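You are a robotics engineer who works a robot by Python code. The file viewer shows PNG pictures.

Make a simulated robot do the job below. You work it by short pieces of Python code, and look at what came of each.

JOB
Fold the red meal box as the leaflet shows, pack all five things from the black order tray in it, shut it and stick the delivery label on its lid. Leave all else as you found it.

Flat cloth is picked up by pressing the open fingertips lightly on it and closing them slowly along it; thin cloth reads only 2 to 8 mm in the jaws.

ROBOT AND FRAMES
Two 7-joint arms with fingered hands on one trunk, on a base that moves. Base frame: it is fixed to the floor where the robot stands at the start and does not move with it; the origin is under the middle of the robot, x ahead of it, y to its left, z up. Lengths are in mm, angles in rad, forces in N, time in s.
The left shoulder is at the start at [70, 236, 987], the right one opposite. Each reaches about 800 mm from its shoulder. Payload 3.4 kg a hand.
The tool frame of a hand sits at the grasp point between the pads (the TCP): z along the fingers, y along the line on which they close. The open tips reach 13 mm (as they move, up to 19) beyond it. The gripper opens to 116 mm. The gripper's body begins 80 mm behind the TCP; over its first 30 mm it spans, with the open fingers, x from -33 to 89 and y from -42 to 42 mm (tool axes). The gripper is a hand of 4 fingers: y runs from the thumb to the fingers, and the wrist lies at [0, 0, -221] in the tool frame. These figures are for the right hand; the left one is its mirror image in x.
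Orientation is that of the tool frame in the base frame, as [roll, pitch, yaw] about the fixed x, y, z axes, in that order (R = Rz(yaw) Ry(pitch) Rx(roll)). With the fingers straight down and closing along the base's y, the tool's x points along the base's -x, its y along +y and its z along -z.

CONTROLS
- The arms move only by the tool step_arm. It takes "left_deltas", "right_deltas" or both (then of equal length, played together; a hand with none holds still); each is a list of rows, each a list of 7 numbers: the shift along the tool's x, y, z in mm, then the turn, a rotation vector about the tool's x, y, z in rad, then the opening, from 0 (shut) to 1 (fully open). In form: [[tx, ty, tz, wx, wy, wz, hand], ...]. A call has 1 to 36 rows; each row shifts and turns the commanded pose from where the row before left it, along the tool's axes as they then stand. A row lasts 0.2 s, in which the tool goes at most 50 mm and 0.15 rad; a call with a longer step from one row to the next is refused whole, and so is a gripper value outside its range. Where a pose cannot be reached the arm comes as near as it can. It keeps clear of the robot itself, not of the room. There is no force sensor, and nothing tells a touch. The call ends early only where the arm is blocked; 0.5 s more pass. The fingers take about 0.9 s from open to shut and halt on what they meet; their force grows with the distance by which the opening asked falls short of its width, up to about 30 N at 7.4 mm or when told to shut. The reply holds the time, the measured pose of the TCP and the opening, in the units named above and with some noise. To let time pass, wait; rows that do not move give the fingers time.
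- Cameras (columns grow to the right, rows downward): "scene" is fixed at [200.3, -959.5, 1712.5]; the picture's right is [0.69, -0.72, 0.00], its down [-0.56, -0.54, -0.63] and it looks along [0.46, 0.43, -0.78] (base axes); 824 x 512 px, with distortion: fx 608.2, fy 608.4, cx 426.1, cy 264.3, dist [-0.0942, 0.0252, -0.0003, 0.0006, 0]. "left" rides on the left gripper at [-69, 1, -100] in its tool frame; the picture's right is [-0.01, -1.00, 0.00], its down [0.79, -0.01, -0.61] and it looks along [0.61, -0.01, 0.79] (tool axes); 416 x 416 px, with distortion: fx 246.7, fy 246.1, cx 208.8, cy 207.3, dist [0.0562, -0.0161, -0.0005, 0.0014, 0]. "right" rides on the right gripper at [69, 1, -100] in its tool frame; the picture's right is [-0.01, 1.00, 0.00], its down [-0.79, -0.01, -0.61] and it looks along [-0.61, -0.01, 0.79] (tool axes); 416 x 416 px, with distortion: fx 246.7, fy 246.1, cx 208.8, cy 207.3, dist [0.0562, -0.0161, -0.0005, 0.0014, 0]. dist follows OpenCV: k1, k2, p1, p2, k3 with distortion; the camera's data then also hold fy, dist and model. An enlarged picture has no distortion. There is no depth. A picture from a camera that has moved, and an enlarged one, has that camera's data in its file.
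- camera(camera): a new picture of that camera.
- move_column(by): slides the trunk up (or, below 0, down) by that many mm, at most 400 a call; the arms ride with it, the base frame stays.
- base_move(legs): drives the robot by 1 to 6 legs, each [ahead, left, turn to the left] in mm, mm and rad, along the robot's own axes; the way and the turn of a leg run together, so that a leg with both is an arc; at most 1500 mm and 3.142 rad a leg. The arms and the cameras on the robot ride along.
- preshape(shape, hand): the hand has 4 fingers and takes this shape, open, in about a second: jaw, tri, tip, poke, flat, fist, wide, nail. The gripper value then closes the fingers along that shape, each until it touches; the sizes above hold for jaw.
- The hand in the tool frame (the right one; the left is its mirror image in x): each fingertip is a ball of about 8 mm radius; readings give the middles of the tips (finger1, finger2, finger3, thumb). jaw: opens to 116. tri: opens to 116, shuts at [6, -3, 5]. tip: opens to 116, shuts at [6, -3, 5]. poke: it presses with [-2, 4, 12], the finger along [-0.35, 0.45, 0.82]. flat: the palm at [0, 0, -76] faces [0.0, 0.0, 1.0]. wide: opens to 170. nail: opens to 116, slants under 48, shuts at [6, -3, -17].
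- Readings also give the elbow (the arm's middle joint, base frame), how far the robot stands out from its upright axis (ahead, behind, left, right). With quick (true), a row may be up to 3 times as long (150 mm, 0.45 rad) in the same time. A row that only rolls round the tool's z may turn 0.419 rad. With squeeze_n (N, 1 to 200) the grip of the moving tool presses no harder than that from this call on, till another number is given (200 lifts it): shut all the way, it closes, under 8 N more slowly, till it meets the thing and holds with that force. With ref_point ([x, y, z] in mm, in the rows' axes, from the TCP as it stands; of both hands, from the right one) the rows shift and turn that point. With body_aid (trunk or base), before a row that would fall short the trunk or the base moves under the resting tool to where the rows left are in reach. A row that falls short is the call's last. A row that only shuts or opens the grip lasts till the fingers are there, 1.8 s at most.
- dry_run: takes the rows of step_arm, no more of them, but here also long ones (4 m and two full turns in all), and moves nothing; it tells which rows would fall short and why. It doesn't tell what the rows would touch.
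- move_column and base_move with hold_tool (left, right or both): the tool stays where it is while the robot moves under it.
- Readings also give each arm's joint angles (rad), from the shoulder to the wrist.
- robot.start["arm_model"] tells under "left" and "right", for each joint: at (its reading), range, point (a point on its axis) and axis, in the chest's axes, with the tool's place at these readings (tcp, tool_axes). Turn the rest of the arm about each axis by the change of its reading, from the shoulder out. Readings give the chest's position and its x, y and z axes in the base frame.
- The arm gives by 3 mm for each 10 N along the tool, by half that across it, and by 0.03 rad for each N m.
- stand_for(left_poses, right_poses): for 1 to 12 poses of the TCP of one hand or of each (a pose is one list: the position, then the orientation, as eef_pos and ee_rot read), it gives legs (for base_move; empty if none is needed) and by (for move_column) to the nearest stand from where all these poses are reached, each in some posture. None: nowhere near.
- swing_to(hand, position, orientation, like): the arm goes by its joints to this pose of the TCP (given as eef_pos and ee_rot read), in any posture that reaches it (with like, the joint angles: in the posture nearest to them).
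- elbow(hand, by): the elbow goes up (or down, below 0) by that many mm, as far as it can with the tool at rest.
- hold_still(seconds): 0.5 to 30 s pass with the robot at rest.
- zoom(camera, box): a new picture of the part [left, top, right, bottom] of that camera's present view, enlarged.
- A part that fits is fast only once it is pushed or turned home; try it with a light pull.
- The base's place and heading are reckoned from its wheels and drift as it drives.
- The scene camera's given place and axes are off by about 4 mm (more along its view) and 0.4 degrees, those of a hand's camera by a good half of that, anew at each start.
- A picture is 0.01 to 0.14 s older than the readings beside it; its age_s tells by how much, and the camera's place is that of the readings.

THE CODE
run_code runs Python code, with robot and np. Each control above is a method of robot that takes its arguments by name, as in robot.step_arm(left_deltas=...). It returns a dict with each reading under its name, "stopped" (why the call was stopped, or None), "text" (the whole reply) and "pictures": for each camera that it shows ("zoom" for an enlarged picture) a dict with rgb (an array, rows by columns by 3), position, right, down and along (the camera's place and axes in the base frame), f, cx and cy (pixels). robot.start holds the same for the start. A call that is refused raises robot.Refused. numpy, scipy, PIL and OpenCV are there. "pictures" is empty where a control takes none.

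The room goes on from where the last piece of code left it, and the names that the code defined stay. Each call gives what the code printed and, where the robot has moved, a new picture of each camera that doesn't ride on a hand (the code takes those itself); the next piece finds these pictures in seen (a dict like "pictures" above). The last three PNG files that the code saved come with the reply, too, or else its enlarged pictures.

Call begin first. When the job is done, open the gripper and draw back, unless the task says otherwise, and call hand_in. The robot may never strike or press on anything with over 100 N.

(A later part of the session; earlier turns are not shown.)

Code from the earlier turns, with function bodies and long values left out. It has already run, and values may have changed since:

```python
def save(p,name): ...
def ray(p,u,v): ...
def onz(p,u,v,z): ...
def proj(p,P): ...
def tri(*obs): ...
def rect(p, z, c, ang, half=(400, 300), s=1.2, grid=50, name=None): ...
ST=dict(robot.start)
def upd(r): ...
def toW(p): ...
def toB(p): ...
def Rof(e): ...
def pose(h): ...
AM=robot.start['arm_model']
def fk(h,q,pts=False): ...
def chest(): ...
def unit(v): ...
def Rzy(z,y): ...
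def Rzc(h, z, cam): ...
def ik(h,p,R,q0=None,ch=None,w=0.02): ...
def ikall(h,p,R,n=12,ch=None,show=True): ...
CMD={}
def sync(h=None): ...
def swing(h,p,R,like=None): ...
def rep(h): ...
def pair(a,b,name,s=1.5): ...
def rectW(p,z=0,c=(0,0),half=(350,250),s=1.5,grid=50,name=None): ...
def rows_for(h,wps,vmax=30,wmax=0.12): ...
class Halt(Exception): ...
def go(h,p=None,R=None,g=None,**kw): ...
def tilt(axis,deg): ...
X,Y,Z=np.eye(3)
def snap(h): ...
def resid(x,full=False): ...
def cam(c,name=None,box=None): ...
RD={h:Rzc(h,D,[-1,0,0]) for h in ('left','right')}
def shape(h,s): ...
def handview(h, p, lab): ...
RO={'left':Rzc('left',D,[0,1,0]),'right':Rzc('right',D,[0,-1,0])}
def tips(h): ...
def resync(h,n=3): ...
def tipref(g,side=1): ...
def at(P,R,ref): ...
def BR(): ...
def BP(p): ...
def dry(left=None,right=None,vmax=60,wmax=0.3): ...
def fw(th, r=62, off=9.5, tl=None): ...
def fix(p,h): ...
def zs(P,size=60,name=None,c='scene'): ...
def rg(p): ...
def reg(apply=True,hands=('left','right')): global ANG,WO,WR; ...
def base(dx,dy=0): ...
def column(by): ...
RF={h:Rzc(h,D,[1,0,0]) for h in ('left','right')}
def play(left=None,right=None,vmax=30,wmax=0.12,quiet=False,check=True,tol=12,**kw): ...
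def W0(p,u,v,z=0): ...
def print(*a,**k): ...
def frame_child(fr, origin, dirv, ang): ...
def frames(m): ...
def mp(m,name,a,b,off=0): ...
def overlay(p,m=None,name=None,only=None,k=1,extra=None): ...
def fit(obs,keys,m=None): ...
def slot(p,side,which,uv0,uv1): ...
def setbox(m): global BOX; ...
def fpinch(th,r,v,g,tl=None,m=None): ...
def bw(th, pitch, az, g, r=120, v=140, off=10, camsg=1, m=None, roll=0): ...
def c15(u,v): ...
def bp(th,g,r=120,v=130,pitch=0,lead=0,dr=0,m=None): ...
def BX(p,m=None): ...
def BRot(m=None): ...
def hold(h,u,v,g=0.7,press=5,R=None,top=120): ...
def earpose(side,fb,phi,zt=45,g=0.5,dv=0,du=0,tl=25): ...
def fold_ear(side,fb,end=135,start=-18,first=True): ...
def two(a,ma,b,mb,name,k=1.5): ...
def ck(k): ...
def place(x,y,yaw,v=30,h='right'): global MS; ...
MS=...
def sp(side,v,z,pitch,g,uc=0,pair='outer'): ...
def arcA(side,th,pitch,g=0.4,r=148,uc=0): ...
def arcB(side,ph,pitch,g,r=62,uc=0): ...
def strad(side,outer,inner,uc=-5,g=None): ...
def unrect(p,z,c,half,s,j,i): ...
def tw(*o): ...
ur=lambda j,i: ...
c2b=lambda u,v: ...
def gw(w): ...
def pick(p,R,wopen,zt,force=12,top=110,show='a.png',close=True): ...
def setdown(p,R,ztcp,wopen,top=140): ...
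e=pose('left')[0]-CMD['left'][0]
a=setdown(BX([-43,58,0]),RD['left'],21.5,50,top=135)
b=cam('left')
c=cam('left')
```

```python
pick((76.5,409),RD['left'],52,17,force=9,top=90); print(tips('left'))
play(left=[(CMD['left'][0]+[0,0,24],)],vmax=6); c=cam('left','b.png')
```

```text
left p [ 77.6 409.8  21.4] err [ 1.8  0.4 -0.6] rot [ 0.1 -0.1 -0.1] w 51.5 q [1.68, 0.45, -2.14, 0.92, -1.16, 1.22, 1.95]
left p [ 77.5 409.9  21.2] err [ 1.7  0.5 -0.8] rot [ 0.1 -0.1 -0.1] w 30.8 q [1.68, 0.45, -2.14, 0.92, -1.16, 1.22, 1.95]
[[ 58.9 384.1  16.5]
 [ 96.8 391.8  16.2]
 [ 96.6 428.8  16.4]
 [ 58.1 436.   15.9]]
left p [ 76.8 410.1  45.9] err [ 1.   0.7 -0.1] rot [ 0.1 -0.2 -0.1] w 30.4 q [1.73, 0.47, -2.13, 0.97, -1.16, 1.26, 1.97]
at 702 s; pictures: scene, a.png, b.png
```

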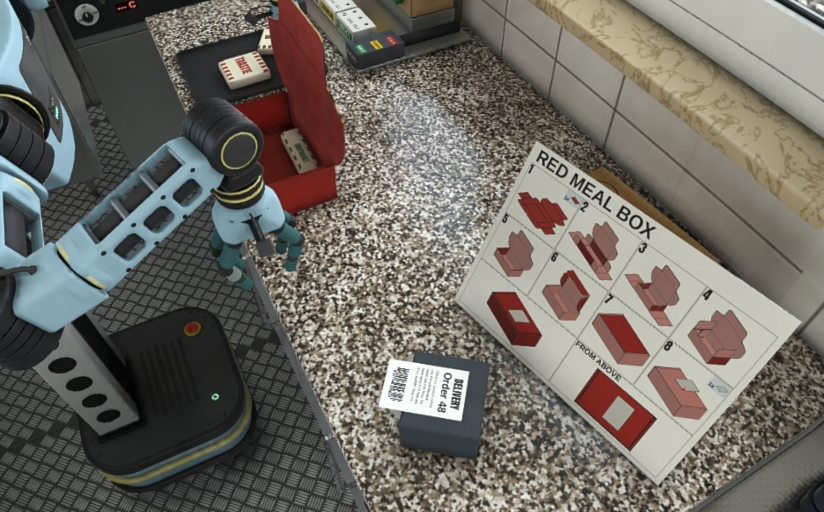

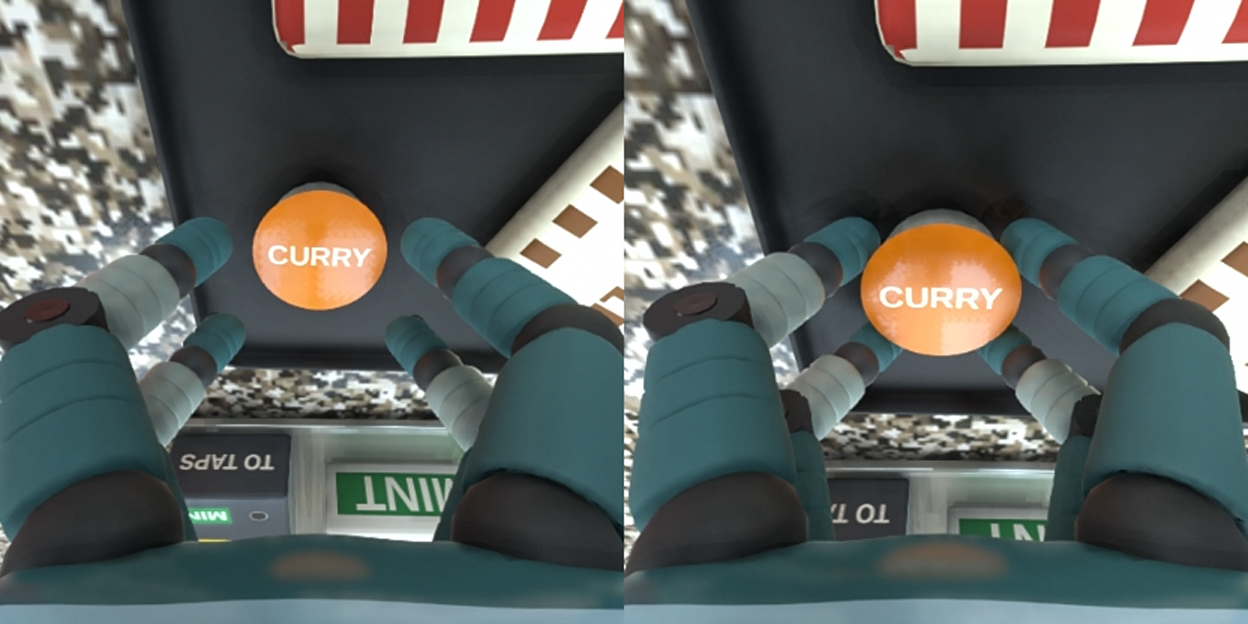

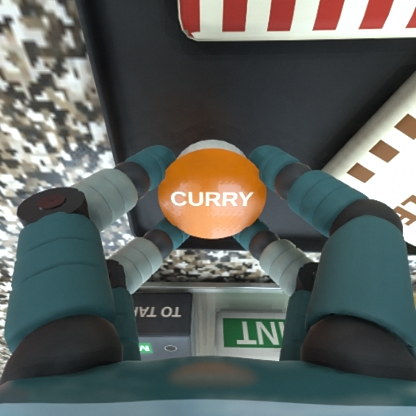

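```python
play(left=[([60,410,135],)],vmax=15,quiet=True)
play(left=[([-100,390,135],),([-100,200,135],)],vmax=25,quiet=True)
a=setdown(BX([13,58,0]),RD['left'],21.3,50,top=135)
play(left=[(BX([-20,20,140]),None,0.9)],quiet=True)
b=cam('left'); rectW(b,25,c=BX([0,0,0])[:2],half=(160,110),s=3,grid=20,name='a.png')
play(left=[([-110,340,135],),([-60,446,120],RD['left'],0.95)],quiet=True)
c=cam('left'); rectW(c,30,c=(-35,446),half=(120,140),s=3,grid=20,name='b.png');
```

```text
left p [-76.8 149.3  20.8] err [ 1.  -1.5 -1.3] rot [ 0.2 -0.1 -0.1] w 30.8 q [1.81, 0.1, -2.11, 1.49, -1.26, 1.09, 2.82]
at 721 s; pictures: scene, a.png, b.png
```

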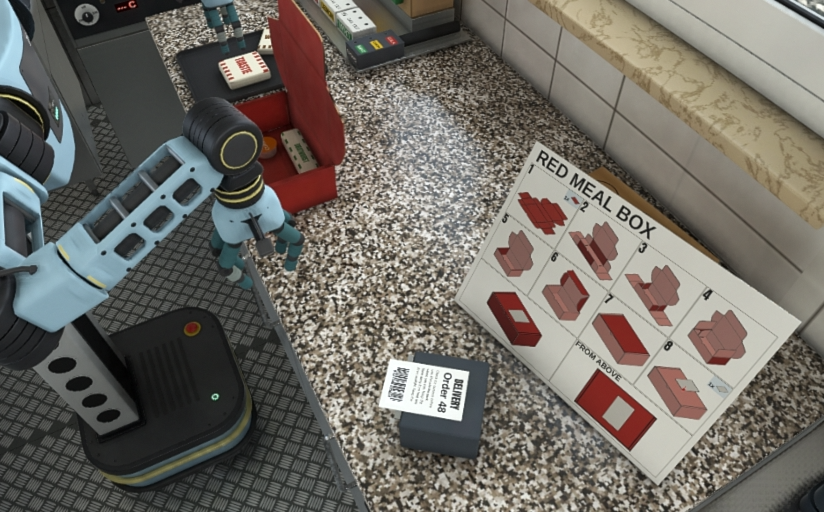

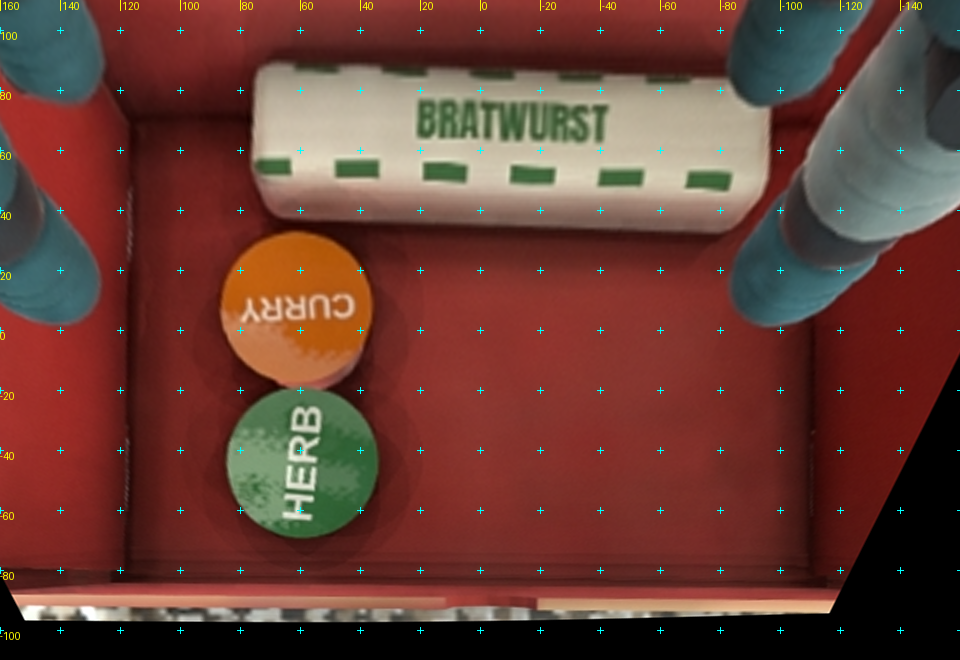

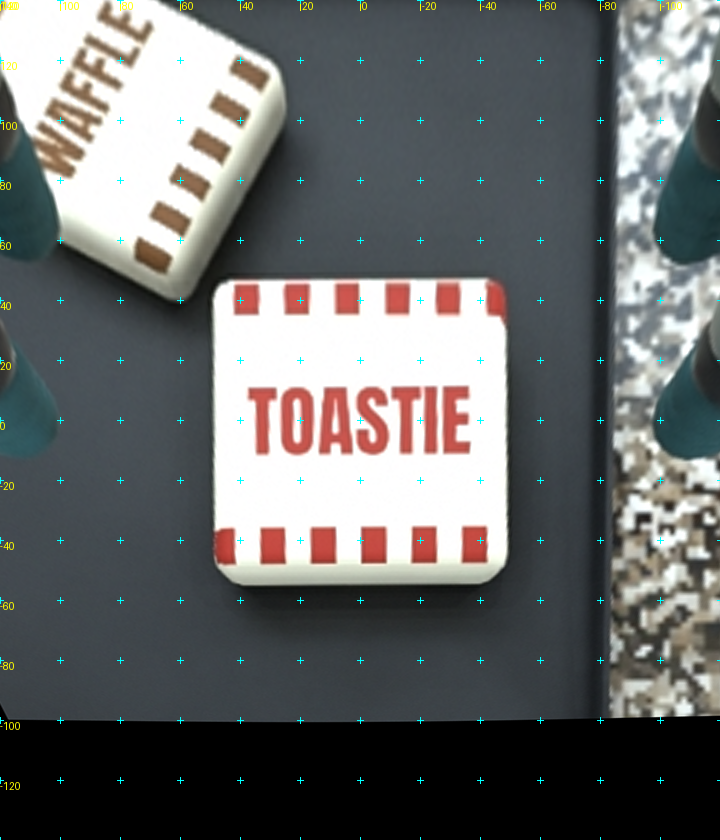

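```python
pick((-35,446),RD['left'],109,16.5,force=12,top=90,show='b.png'); Z0=pose('left')[0][2]
play(left=[(CMD['left'][0]+[0,0,20],)],vmax=6)
assert ST['left_width']>90
play(left=[([-60,446,135],)],vmax=15,quiet=True)
play(left=[([-110,380,135],),([-108,200,135],)],vmax=25,quiet=True)
a=setdown(BX([-15,-48,0]),RD['left'],Z0,108,top=135)
b=cam('left'); two(a,MS,b,MS,'a.png')
```

```text
left p [-35.3 445.9  20.1] err [-2.   0.2 -1.4] rot [-0.3  0.2  0.3] w 108.8 q [1.85, 0.9, -2.2, 1.64, -1.41, 1.16, 2.24]
left p [-35.5 445.9  20.5] err [-2.2  0.3 -1. ] rot [-0.3  0.1  0.3] w 96.7 q [1.85, 0.9, -2.2, 1.64, -1.41, 1.16, 2.24]
left p [-34.1 446.1  41.5] err [-0.8  0.4  0. ] rot [-0.3  0.2  0.4] w 97.1 q [1.89, 0.92, -2.18, 1.66, -1.39, 1.21, 2.24]
left p [-105.7   41.5   19.1] err [-1.5 -0.7  1. ] rot [-0.3  0.2  0.4] w 97.1 q [1.7, -0.21, -2.01, 1.2, -1.26, 1.19, 2.91]
at 743 s; pictures: scene, b.png, a.png
```

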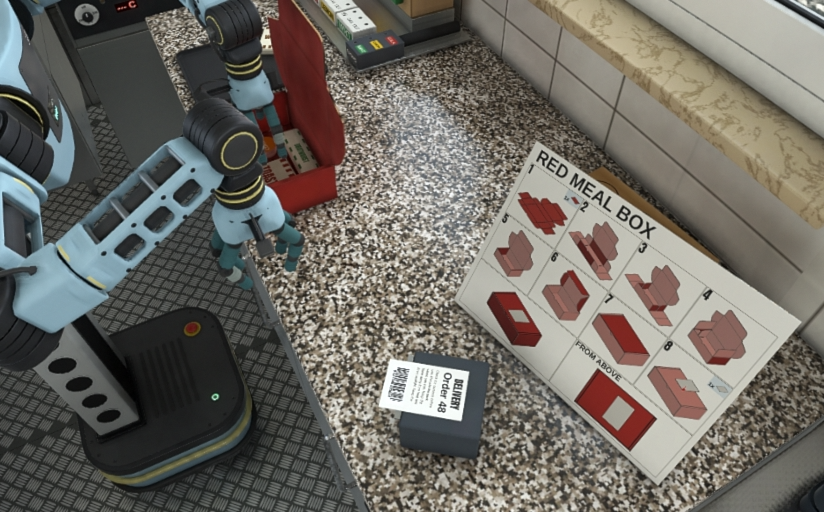

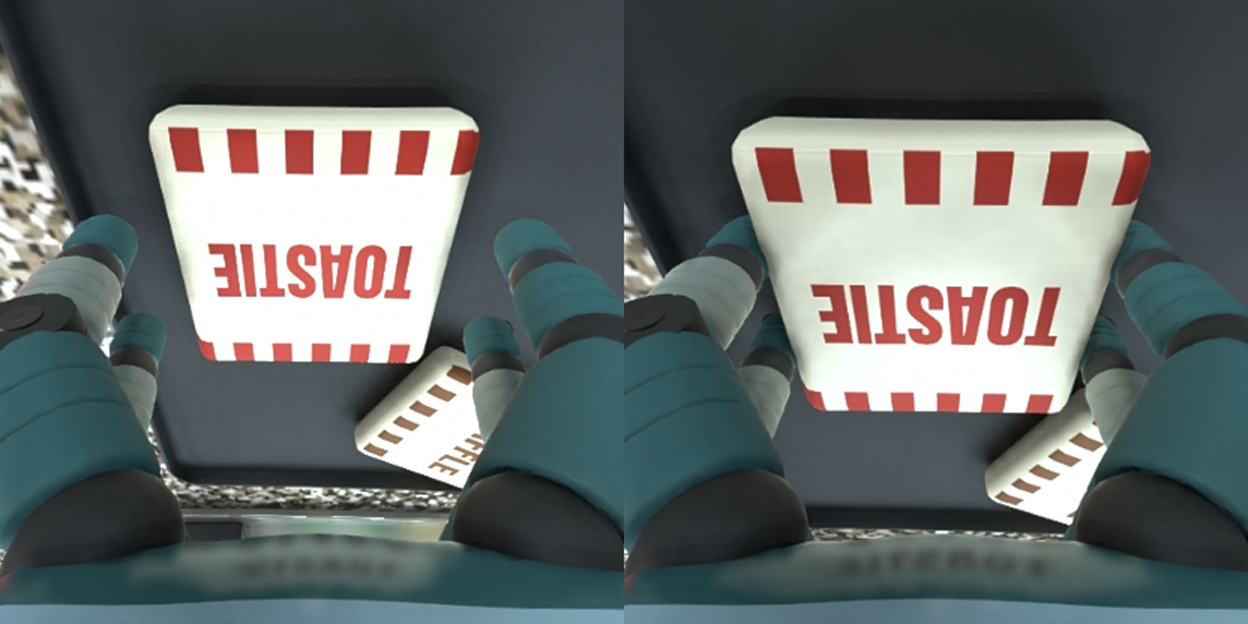

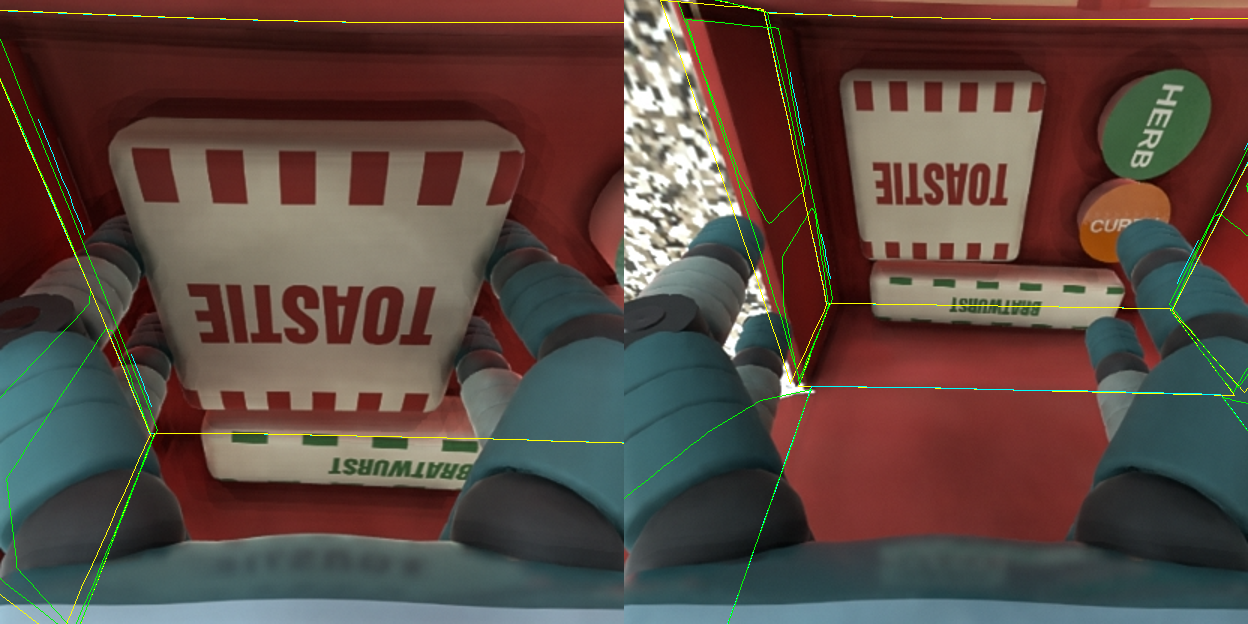

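```python
print(MS)
rep('left');rep('right');print(chest())
p=cam('scene','s.png')
```

```text
{'x': -90, 'y': 90, 'yaw': 0, 'z': 1.3, 'pitch': 0, 'roll': 0, 'F': 87, 'B': 87.0, 'Lid': 1.0, 'T': 0, 'DL': 0, 'DR': 0, 'EFL': 87.6, 'EFR': 91.9, 'EBL': 95.2, 'EBR': 93.3, 'SL': 89, 'SR': 89, 'IL': 180, 'IR': 180}
left p [-104.4   40.4  137.2] err [ 0.6 -1.6  2.2] rot [-0.3  0.2  0.4] w 107.1 q [1.9, -0.16, -1.85, 1.23, -1.15, 1.38, 2.89]
right p [-200.8 -298.   190.5] err [-0.8  2.   0.5] rot [ 0.  -0.1  0. ] w 46.3 q [1.95, 1.76, -1.62, 2.02, -1.49, 1.88, 0.27]
(array([-531. ,  163.4,  327.4]), array([[ 1.,  0.,  0.],
       [-0.,  1., -0.],
       [-0.,  0.,  1.]]))
at 743 s; pictures: s.png
```

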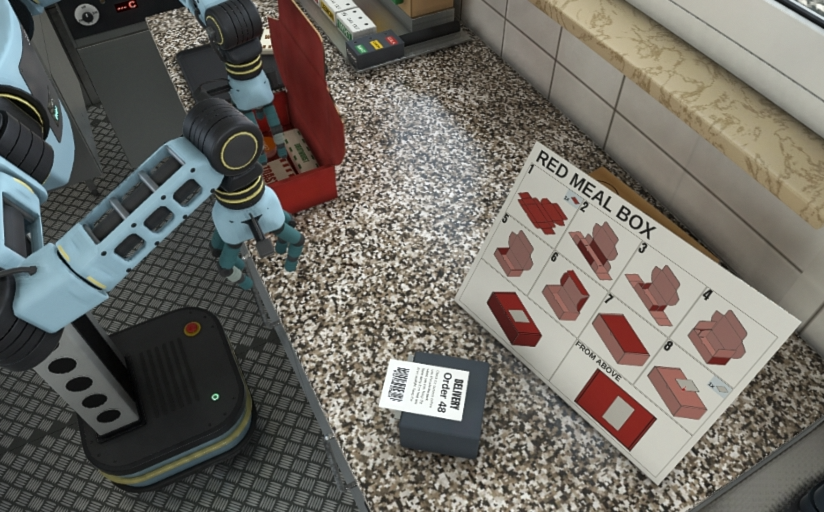

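```python
Rw=tilt(Z,-29-90)@RD['left']; print(np.round(RD['left'],2)); print(np.round(Rw,2))
Rw2=tilt(Z,61)@RD['left']
for R in (Rw,Rw2):
    dry(left=[((-110,330,135),RD['left']),((74,530,115),R),((74,530,18),R)])
```

```text
[[ 1. -0.  0.]
 [-0. -1.  0.]
 [-0. -0. -1.]]
[[-0.5 -0.9  0. ]
 [-0.9  0.5  0. ]
 [ 0.   0.  -1. ]]
left 14 every row is in reach
left fingertips at the last pose, as now bent (base frame): [[898.0, 327.0, 892.0], [871.0, 301.0, 891.0], [957.0, 211.0, 892.0], [984.0, 237.0, 892.0]]
left 12 every row is in reach
left fingertips at the last pose, as now bent (base frame): [[957.0, 211.0, 892.0], [984.0, 237.0, 891.0], [898.0, 327.0, 892.0], [871.0, 300.0, 892.0]]
at 743 s; pictures: scene
```

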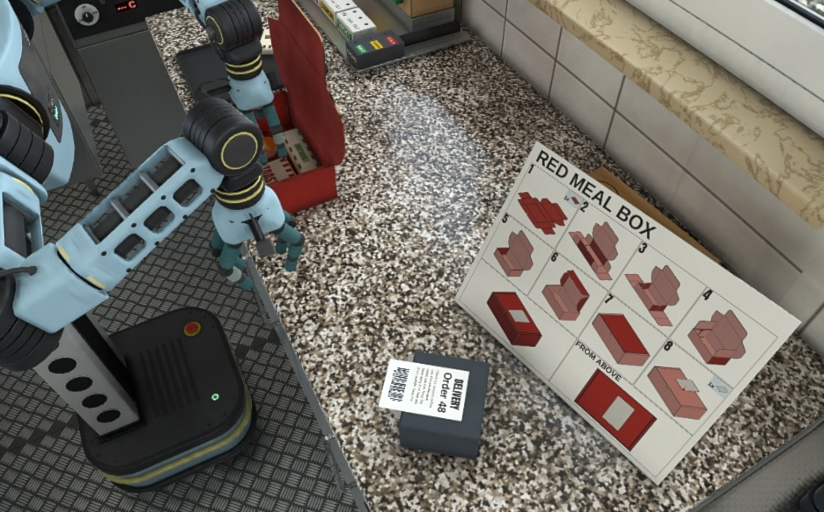

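```python
a=cam('left')
play(left=[((-110,330,135),RD['left']),((20,480,135),Rw2),((74,530,115),Rw2)],quiet=True); resync('left',2)
b=cam('left'); pair(a,b,'a.png')
rectW(b,24,(70,530),(110,110),3,20,'b.png')
```

```text
at 749 s; pictures: scene, a.png, b.png
```

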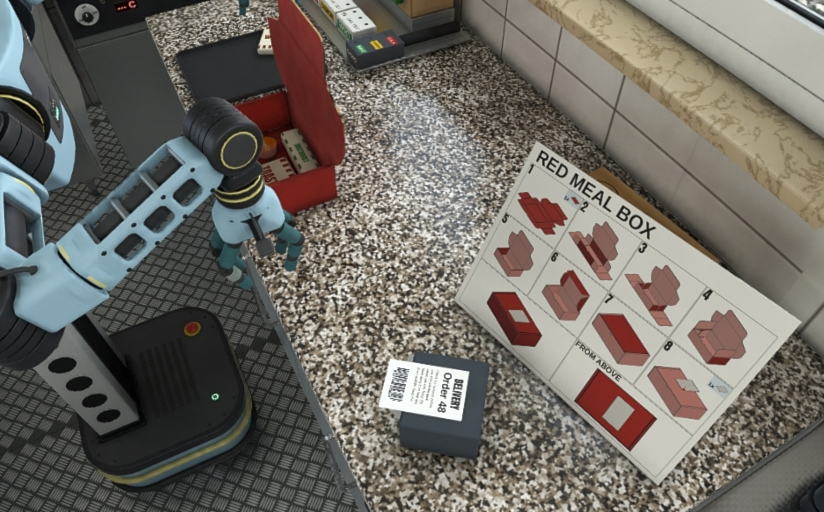

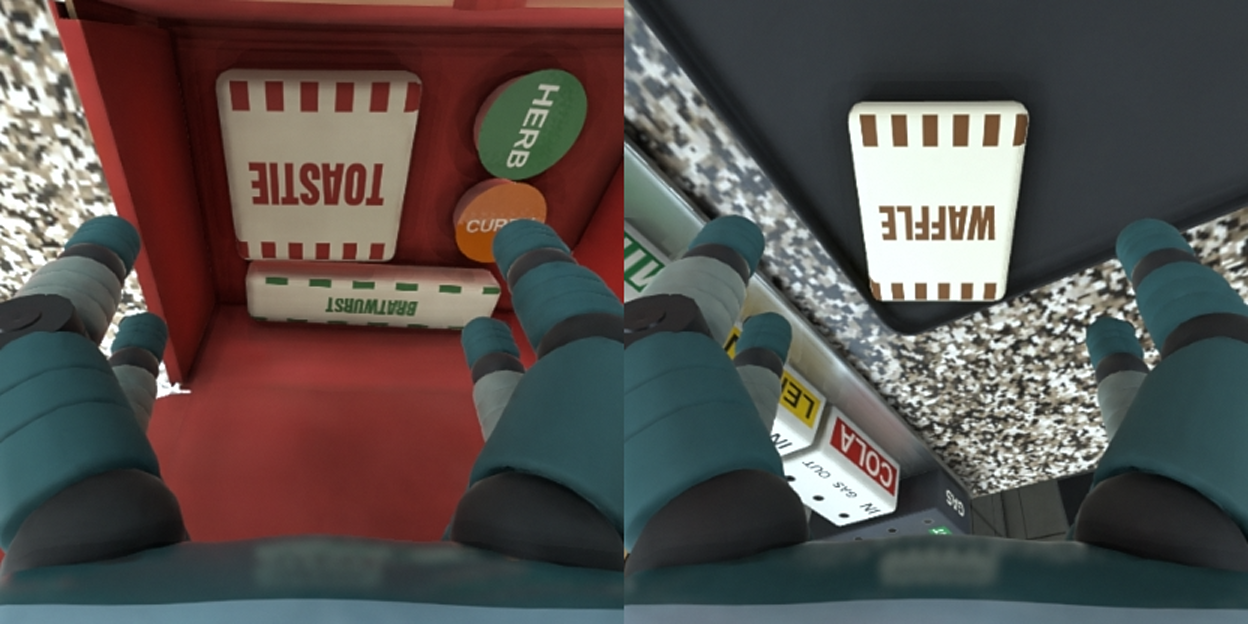

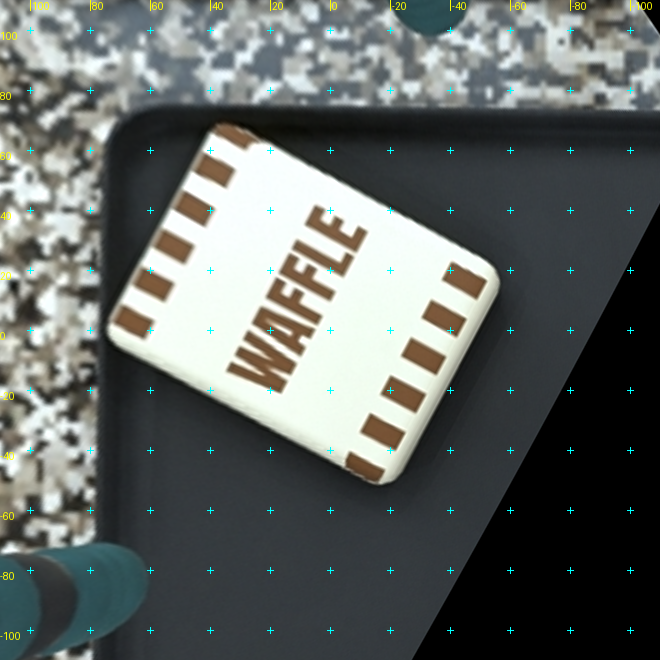

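```python
pick((73,528.5),Rw2,93,14,force=12,top=110)
```

```text
left p [ 72.6 530.3  18.2] err [-0.5  3.1 -0.8] rot [ 0.4 -0.2  0.2] w 94.1 q [1.68, 0.61, -2.21, 0.83, -1.1, 1.22, 2.75]
left p [ 72.5 530.2  18.3] err [-0.6  3.1 -0.7] rot [ 0.4 -0.3  0.2] w 80.9 q [1.68, 0.61, -2.21, 0.83, -1.1, 1.22, 2.75]
at 756 s; pictures: scene, a.png
```

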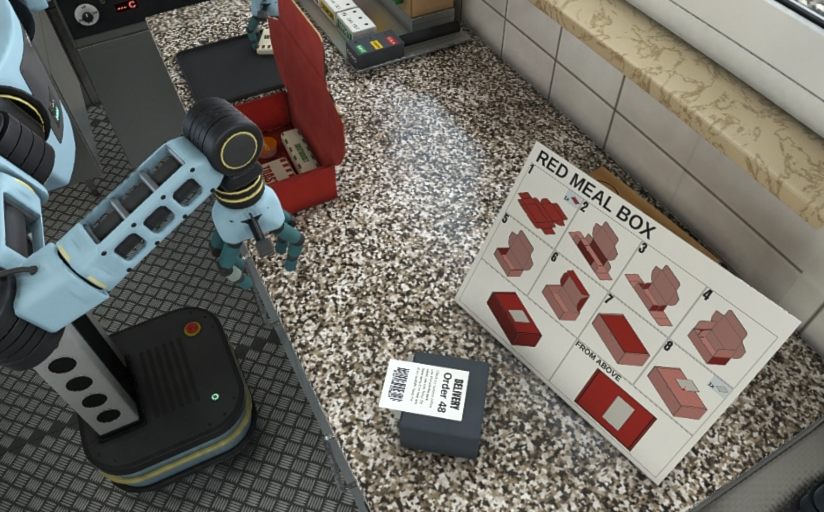

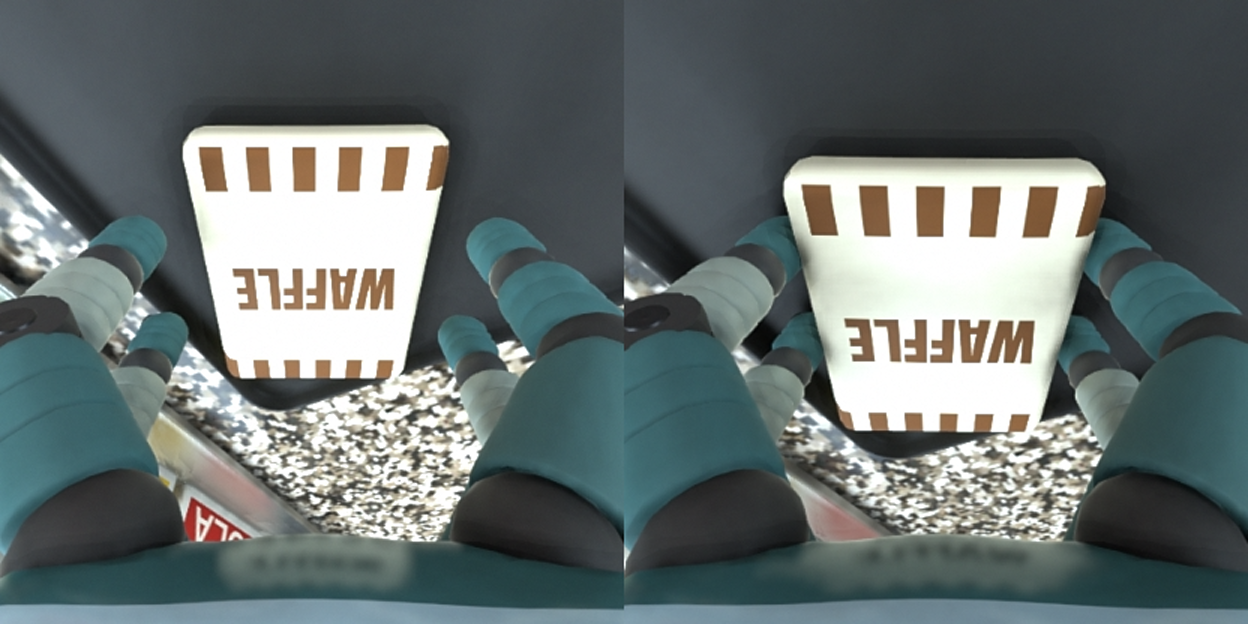

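```python
zp=pose('left')[0][2]
play(left=[(CMD['left'][0]+[0,0,25],)],vmax=8,quiet=True)
a=cam('left')
play(left=[((60,520,135),Rw2),((-110,380,135),RD['left']),(BX([-22,-48,135]),RD['left'])],vmax=22,wmax=0.08)
b=cam('left'); pair(a,b,'a.png')
```

```text
left p [-114.3   43.1  132.2] err [-2.3  1.1 -2.8] rot [ 0.1 -0.1  0.1] w 81.1 q [1.95, -0.16, -1.9, 1.29, -1.09, 1.33, 2.91]
at 765 s; pictures: scene, a.png
```

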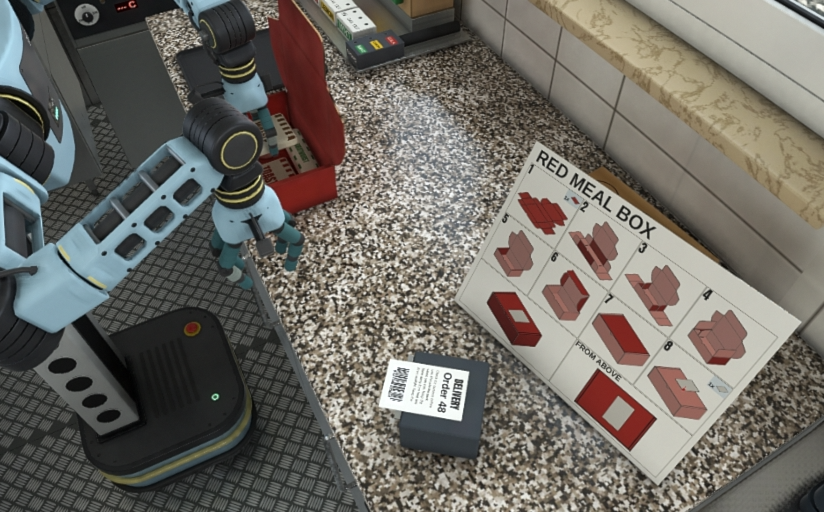

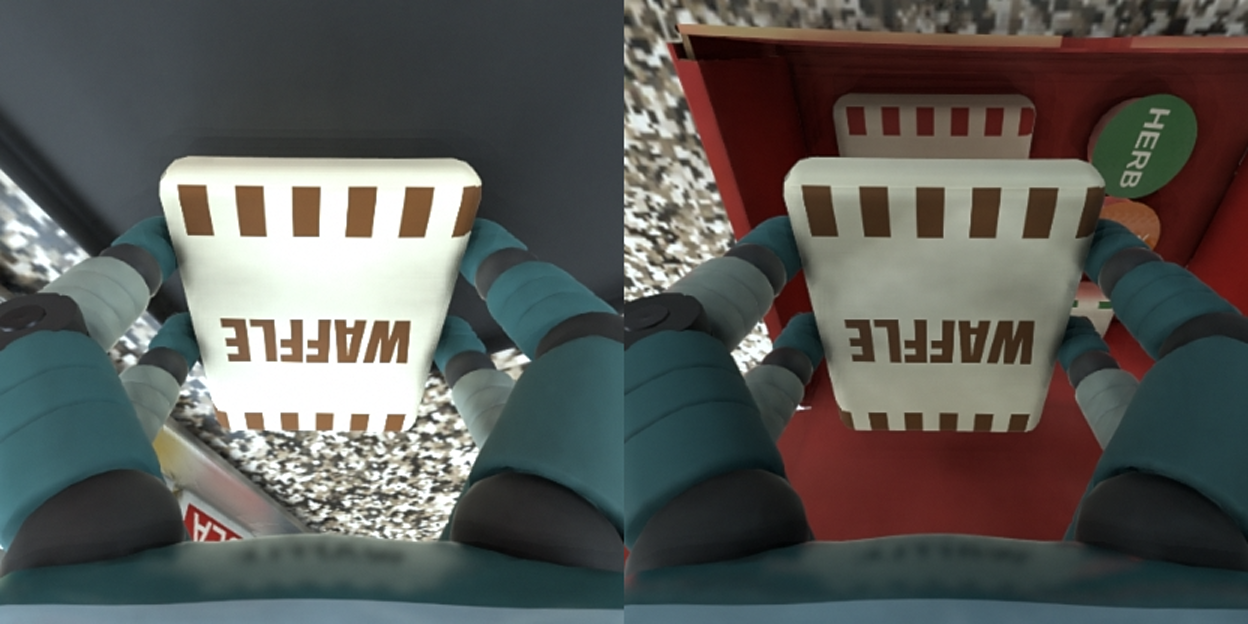

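```python
a=setdown(BX([-24,-48,0]),RD['left'],zp+28,98,top=140)
b=cam('left'); pair(a,b,'a.png'); z=zs(BX([0,0,40]),60,'b.png')
```

```text
left p [-116.1   42.5   45.1] err [-2.2  2.5 -4. ] rot [ 0.2 -0.1  0.1] w 80.2 q [1.81, -0.21, -2.02, 1.27, -1.18, 1.18, 2.93]
at 772 s; pictures: scene, a.png, b.png
```

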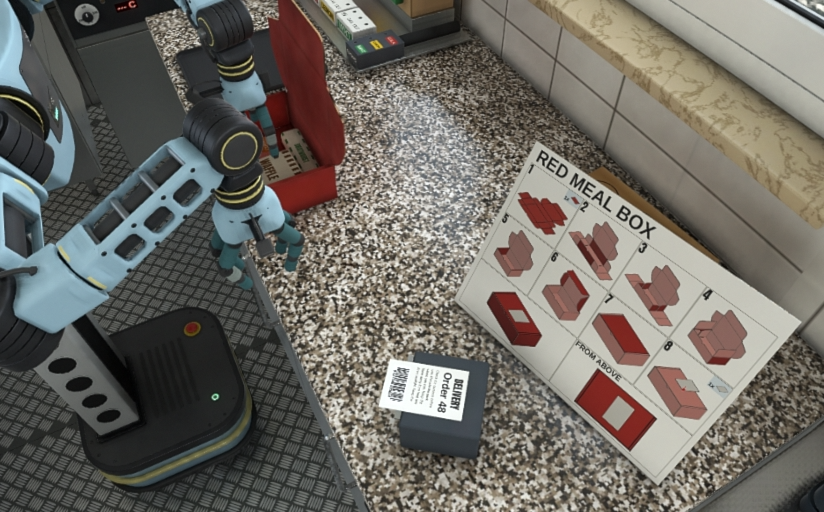

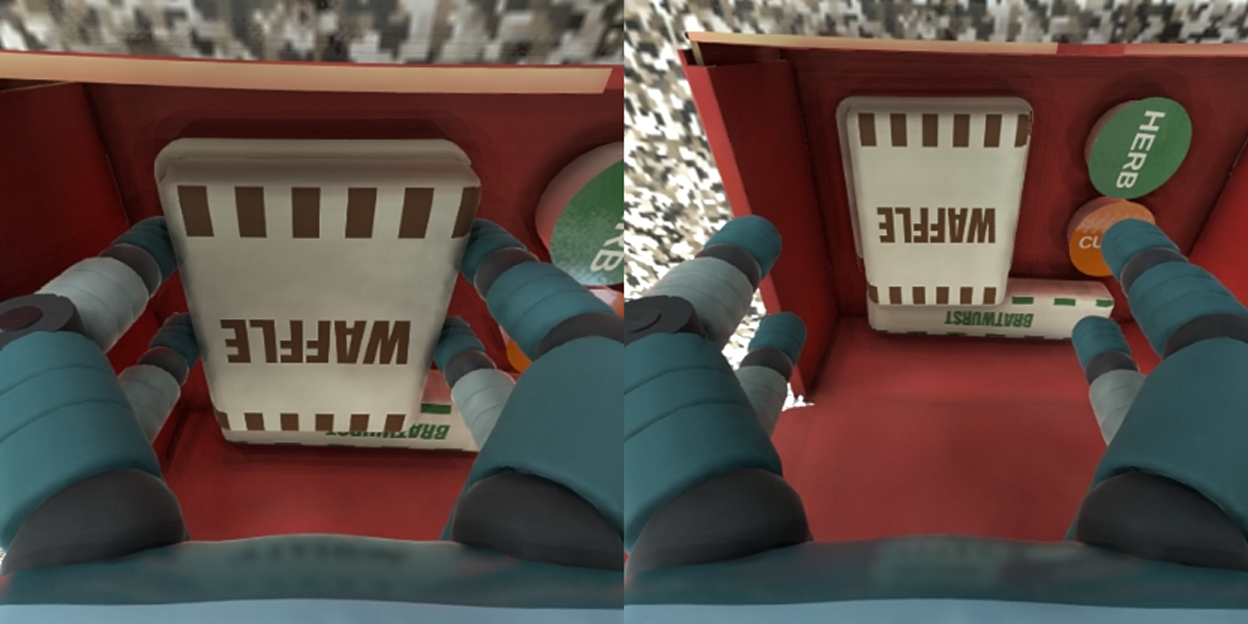

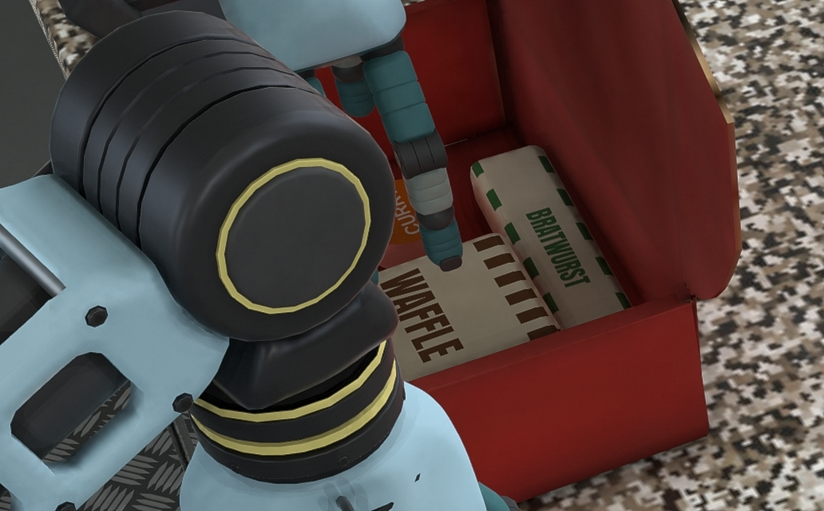

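```python
print({h:np.round(RF[h],2).tolist() for h in RF})
a=cam('scene','a.png',[480,230,660,390]); b=cam('scene','b.png',[560,330,740,470]); c=cam('scene','c.png',[150,0,400,200])
```

```text
{'left': [[-1.0, -0.0, 0.0], [-0.0, 1.0, 0.0], [-0.0, 0.0, -1.0]], 'right': [[1.0, 0.0, 0.0], [0.0, -1.0, 0.0], [0.0, 0.0, -1.0]]}
at 772 s; pictures: a.png, b.png, c.png
```

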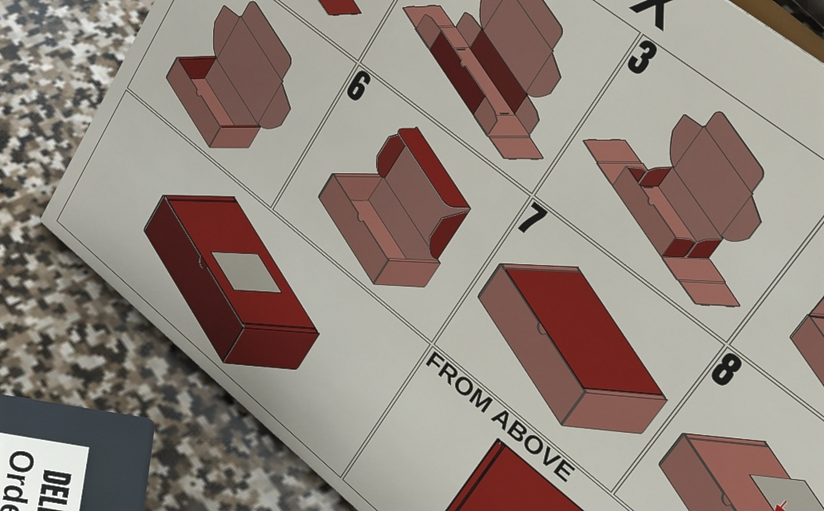

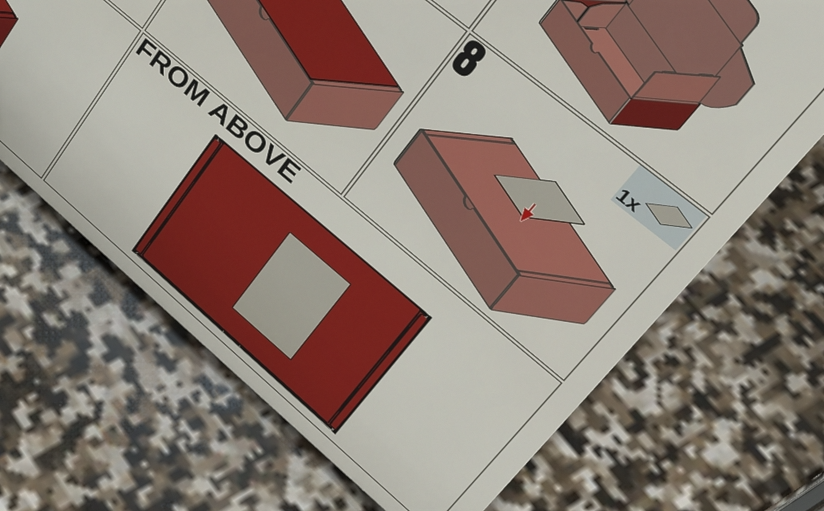

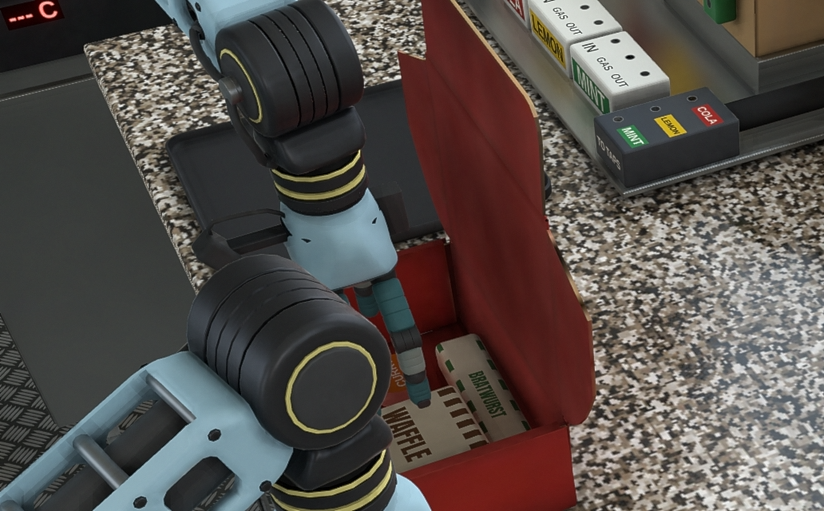

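```python
REF0=np.array([0,0,5.])
def tp(h,th,lid,g,a=47,v=102,camsg=1,m=None,yawin=0):
    m=dict(m or MS,T=th,Lid=lid); o,e1,e2,n=frames(m)['T']; sg=1 if h=='left' else -1
    z=unit(-sg*e2*np.cos(np.radians(yawin))-e1*np.sin(np.radians(yawin))); R=Rzc(h,z,camsg*e1)
    return (at(o+a*e1+sg*v*e2,R,REF0),R,g)
def dp(h,ph,lid,g,al=40,a=48,b=116,m=None,out=0):
    k='DL' if h=='left' else 'DR'; m=dict(m or MS,Lid=lid); m[k]=ph; o,e1,e2,n=frames(m)[k]
    d=e1*np.cos(np.radians(al))+e2*np.sin(np.radians(al)); R=Rzc(h,-d,e2)
    return (at(o+a*e1+b*e2+out*d,R,REF0),R,g)
def chain(h,ws,ch=None,q0=None):
    q=q0
    for w in ws:
        q,ep,er,mg,el=ik(h,w[0],w[1],q,ch); print('  ',h,np.round(w[0]),np.round(q,2).tolist(),'e',round(ep,1),round(er,2),'m',round(mg,2),'el',np.round(el))
print('tuck')
chain('left',[tp('left',t,l,0) for t,l in((0,1),(35,20),(70,20),(100,20))],q0=[1.5,0,-1.5,1.2,0,0,0])
c0,CR=chest()
for off in([0,-70,0],[-100,-70,0],[-170,-70,0]):
    print('chest',c0+off)
    for h in('left','right'):
        chain(h,[dp(h,p,l,0) for p,l in((0,1),(50,1),(97,1),(97,25),(97,48))],(c0+off,CR),q0=[1.5,0,-1.5,1.2,0,0,0] if h=='left' else ST['right_joint angles'])
print(AM['left']['range'],AM['right']['range'])
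```

```text
tuck
   left [  9. 197. 299.] [1.85, 0.76, -2.06, 1.45, 0.43, 0.97, 2.86] e 0.0 0.0 m 0.15 el [-247.  567.  371.]
   left [-85. 197. 273.] [1.41, 1.08, -1.55, 1.92, -0.01, 0.73, 2.11] e 0.0 0.0 m 0.6 el [-306.  626.  302.]
   left [-95. 197. 247.] [1.05, 1.07, -1.21, 1.94, -0.26, 0.73, 1.61] e 0.0 0.0 m 0.57 el [-319.  625.  257.]
   left [-90. 197. 223.] [0.8, 0.98, -0.97, 1.89, -0.45, 0.79, 1.18] e 0.0 0.0 m 0.62 el [-324.  613.  218.]
chest [-531.    93.   325.5]
   left [  6. 266. 202.] [1.19, 0.87, -0.93, 1.37, 2.06, -1.48, 0.49] e 0.0 0.0 m 0.52 el [-272.  523.  270.]
   left [-34. 247. 203.] [0.93, 1.21, -0.8, 2.24, 1.31, -1.01, 1.86] e 0.0 0.0 m 0.27 el [-354.  578.  274.]
   left [-46. 208. 204.] [0.91, 0.5, -0.88, 2.3, 0.34, -2.01, 2.7] e 0.0 0.0 m 0.0 el [-250.  440.  186.]
   left [-91. 208. 174.] [-0.17, 0.07, -0.71, 2.51, -0.84, -1.29, 2.17] e 2.7 0.01 m 0.0 el [-485.  332.   52.]
   left [-119.  208.  131.] [-0.46, 0.31, -0.71, 2.33, -1.57, -0.85, 3.0] e 0.8 0.01 m 0.0 el [-558.  396.   77.]
   right [  6. -86. 202.] [1.23, 0.86, -0.98, 1.33, -1.06, 1.49, -2.68] e 0.0 0.0 m 0.32 el [-275. -335.  275.]
   right [-34. -67. 203.] [1.24, 1.27, -1.13, 2.22, -1.76, 0.9, -1.29] e 0.0 0.0 m 0.29 el [-364. -397.  303.]
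   right [-46. -28. 204.] [2.0, 0.71, -1.87, 2.29, -2.18, 1.47, 0.19] e 0.0 0.0 m 0.22 el [-258. -302.  411.]
   right [-91. -28. 174.] [2.28, 0.18, -2.42, 2.51, -2.54, 1.62, 1.09] e 3.9 0.02 m 0.0 el [-244. -174.  487.]
   right [-119.  -28.  131.] [2.09, -0.4, -2.57, 2.37, -2.33, 2.01, 1.65] e 17.3 0.1 m 0.0 el [-238.  -23.  425.]
chest [-631.    93.   325.5]
   left [  6. 266. 202.] [1.51, 0.29, -0.84, 0.25, 1.74, -1.73, 0.05] e 0.5 0.0 m 0.22 el [-291.  386.  329.]
   left [-34. 247. 203.] [1.15, 0.95, -0.97, 1.81, 1.35, -1.02, 1.65] e 0.0 0.0 m 0.71 el [-390.  538.  267.]
   left [-46. 208. 204.] [0.72, 0.09, -0.51, 1.91, -0.07, -1.82, 2.16] e 0.0 0.0 m 0.19 el [-362.  339.  136.]
   left [-91. 208. 174.] [0.16, 0.08, -0.55, 2.22, -0.57, -1.28, 2.2] e 0.0 0.0 m 0.29 el [-492.  337.   59.]
   left [-119.  208.  131.] [-0.21, 0.1, -0.54, 2.09, -1.35, -0.67, 2.86] e 0.0 0.0 m 0.14 el [-593.  344.   53.]
   right [  6. -86. 202.] [1.42, 0.32, -0.64, 0.43, -1.56, 1.74, -3.0] e 5.0 0.03 m 0.0 el [-300. -215.  310.]
   right [-34. -67. 203.] [1.39, 1.0, -1.27, 1.78, -1.67, 0.89, -1.5] e 0.0 0.0 m 0.73 el [-398. -359.  303.]
   right [-46. -28. 204.] [1.86, 0.62, -1.81, 1.91, -2.22, 1.32, -0.05] e 0.0 0.0 m 0.61 el [-336. -282.  388.]
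   right [-91. -28. 174.] [1.96, 0.54, -2.23, 2.22, -2.82, 1.48, 0.6] e 0.0 0.0 m 0.05 el [-331. -265.  403.]
   right [-119.  -28.  131.] [1.88, 0.03, -2.57, 2.09, -2.86, 1.92, 1.17] e 10.0 0.09 m 0.0 el [-297. -137.  386.]
chest [-701.    93.   325.5]
   left [  6. 266. 202.] [1.56, 0.27, -1.16, 0.2, 2.03, -1.52, 0.03] e 31.5 0.17 m 0.17 el [-359.  376.  334.]
   left [-34. 247. 203.] [1.65, 0.08, 1.0, 0.03, -0.36, -1.37, 0.66] e 49.8 0.27 m 0.0 el [-361.  372.  362.]
   left [-46. 208. 204.] [1.69, -0.33, -0.75, 0.03, 0.35, -1.32, 2.17] e 64.5 0.34 m 0.0 el [-384.  220.  376.]
   left [-91. 208. 174.] [0.37, 0.08, -0.51, 1.96, -0.47, -1.21, 2.24] e 0.0 0.0 m 0.48 el [-509.  337.   79.]
   left [-119.  208.  131.] [-0.0, 0.01, -0.45, 1.87, -1.26, -0.59, 2.82] e 0.0 0.0 m 0.18 el [-606.  321.   52.]
   right [  6. -86. 202.] [1.47, 0.28, -0.69, 0.34, -1.57, 1.56, -3.0] e 34.9 0.2 m 0.0 el [-367. -202.  321.]
   right [-34. -67. 203.] [1.44, 0.79, -1.3, 1.4, -1.56, 0.89, -1.71] e 0.0 0.0 m 1.11 el [-425. -318.  306.]
   right [-46. -28. 204.] [1.8, 0.51, -1.78, 1.58, -2.19, 1.2, -0.21] e 0.0 0.0 m 0.67 el [-388. -252.  376.]
   right [-91. -28. 174.] [1.84, 0.54, -2.12, 1.96, -2.85, 1.31, 0.45] e 0.0 0.0 m 0.02 el [-394. -265.  376.]
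   right [-119.  -28.  131.] [1.88, 0.04, -2.57, 1.86, -2.86, 1.69, 1.11] e 10.9 0.12 m 0.0 el [-367. -141.  386.]
[[-1.15192, 2.96706], [-0.40143, 2.56563], [-2.56563, 2.56563], [0.03491, 2.51327], [-2.86234, 2.86234], [-2.00713, 2.00713], [-3.00197, 3.00197]] [[-1.15192, 2.96706], [-0.40143, 2.56563], [-2.56563, 2.56563], [0.03491, 2.51327], [-2.86234, 2.86234], [-2.00713, 2.00713], [-3.00197, 3.00197]]
at 772 s; pictures: none, as the robot has not moved
```

```python
def dp(h,ph,lid,g,al=40,a=48,b=116,m=None,out=0,cs=1):
    k='DL' if h=='left' else 'DR'; m=dict(m or MS,Lid=lid); m[k]=ph; o,e1,e2,n=frames(m)[k]
    d=e1*np.cos(np.radians(al))+e2*np.sin(np.radians(al)); R=Rzc(h,-d,cs*e2)
    return (at(o+a*e1+b*e2+out*d,R,REF0),R,g)
import time
def best(h,ws,ch,n=6):
    mid=len(ws)//2; outs=[]
    for q0,m0,el0 in ikall(h,ws[mid][0],ws[mid][1],n,ch,False)[:3]:
        res={}; 
        for rng in (range(mid,len(ws)),range(mid-1,-1,-1)):
            q=q0
            for i in rng:
                q,ep,er,mg,el=ik(h,ws[i][0],ws[i][1],q,ch); res[i]=(q,mg-(ep>1.5)*1-(er>0.02)*1,el)
        outs.append((min(r[1] for r in res.values()),res))
    outs.sort(key=lambda o:-o[0]); return outs[0] if outs else (-9,None)
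t0=time.time(); RES={}
for al,cs in((40,1),(60,-1)):
  for du in(-40,-100):
    for dz in(0,-120,100):
        r=[]
        for h in('left','right'):
            ws=[dp(h,p,l,0,al,cs=cs) for p,l in((0,1),(30,1),(65,1),(97,1),(97,25),(97,45))]
            s=best(h,ws,(c0+[du,-70,dz],CR)); r.append(round(s[0],2)); RES[al,du,dz,h]=s
        print(al,cs,du,dz,r,round(time.time()-t0))
```

```text
40 1 -40 0 [np.float64(0.08), np.float64(0.08)] 6
40 1 -40 -120 [np.float64(-1.0), np.float64(-1.0)] 10
40 1 -40 100 [np.float64(-2.0), np.float64(-2.0)] 16
40 1 -100 0 [np.float64(0.19), np.float64(-0.83)] 22
40 1 -100 -120 [np.float64(-1.83), np.float64(-1.83)] 28
40 1 -100 100 [np.float64(-2.0), np.float64(-2.0)] 35
60 -1 -40 0 [np.float64(-2.0), np.float64(-2.0)] 37
60 -1 -40 -120 [np.float64(-2.0), np.float64(-2.0)] 39
60 -1 -40 100 [np.float64(-2.0), np.float64(-2.0)] 42
60 -1 -100 0 [np.float64(-1.0), np.float64(-1.0)] 46
60 -1 -100 -120 [np.float64(-2.0), np.float64(-2.0)] 49
60 -1 -100 100 [np.float64(-2.0), np.float64(-2.0)] 52
at 772 s; pictures: none, as the robot has not moved
```

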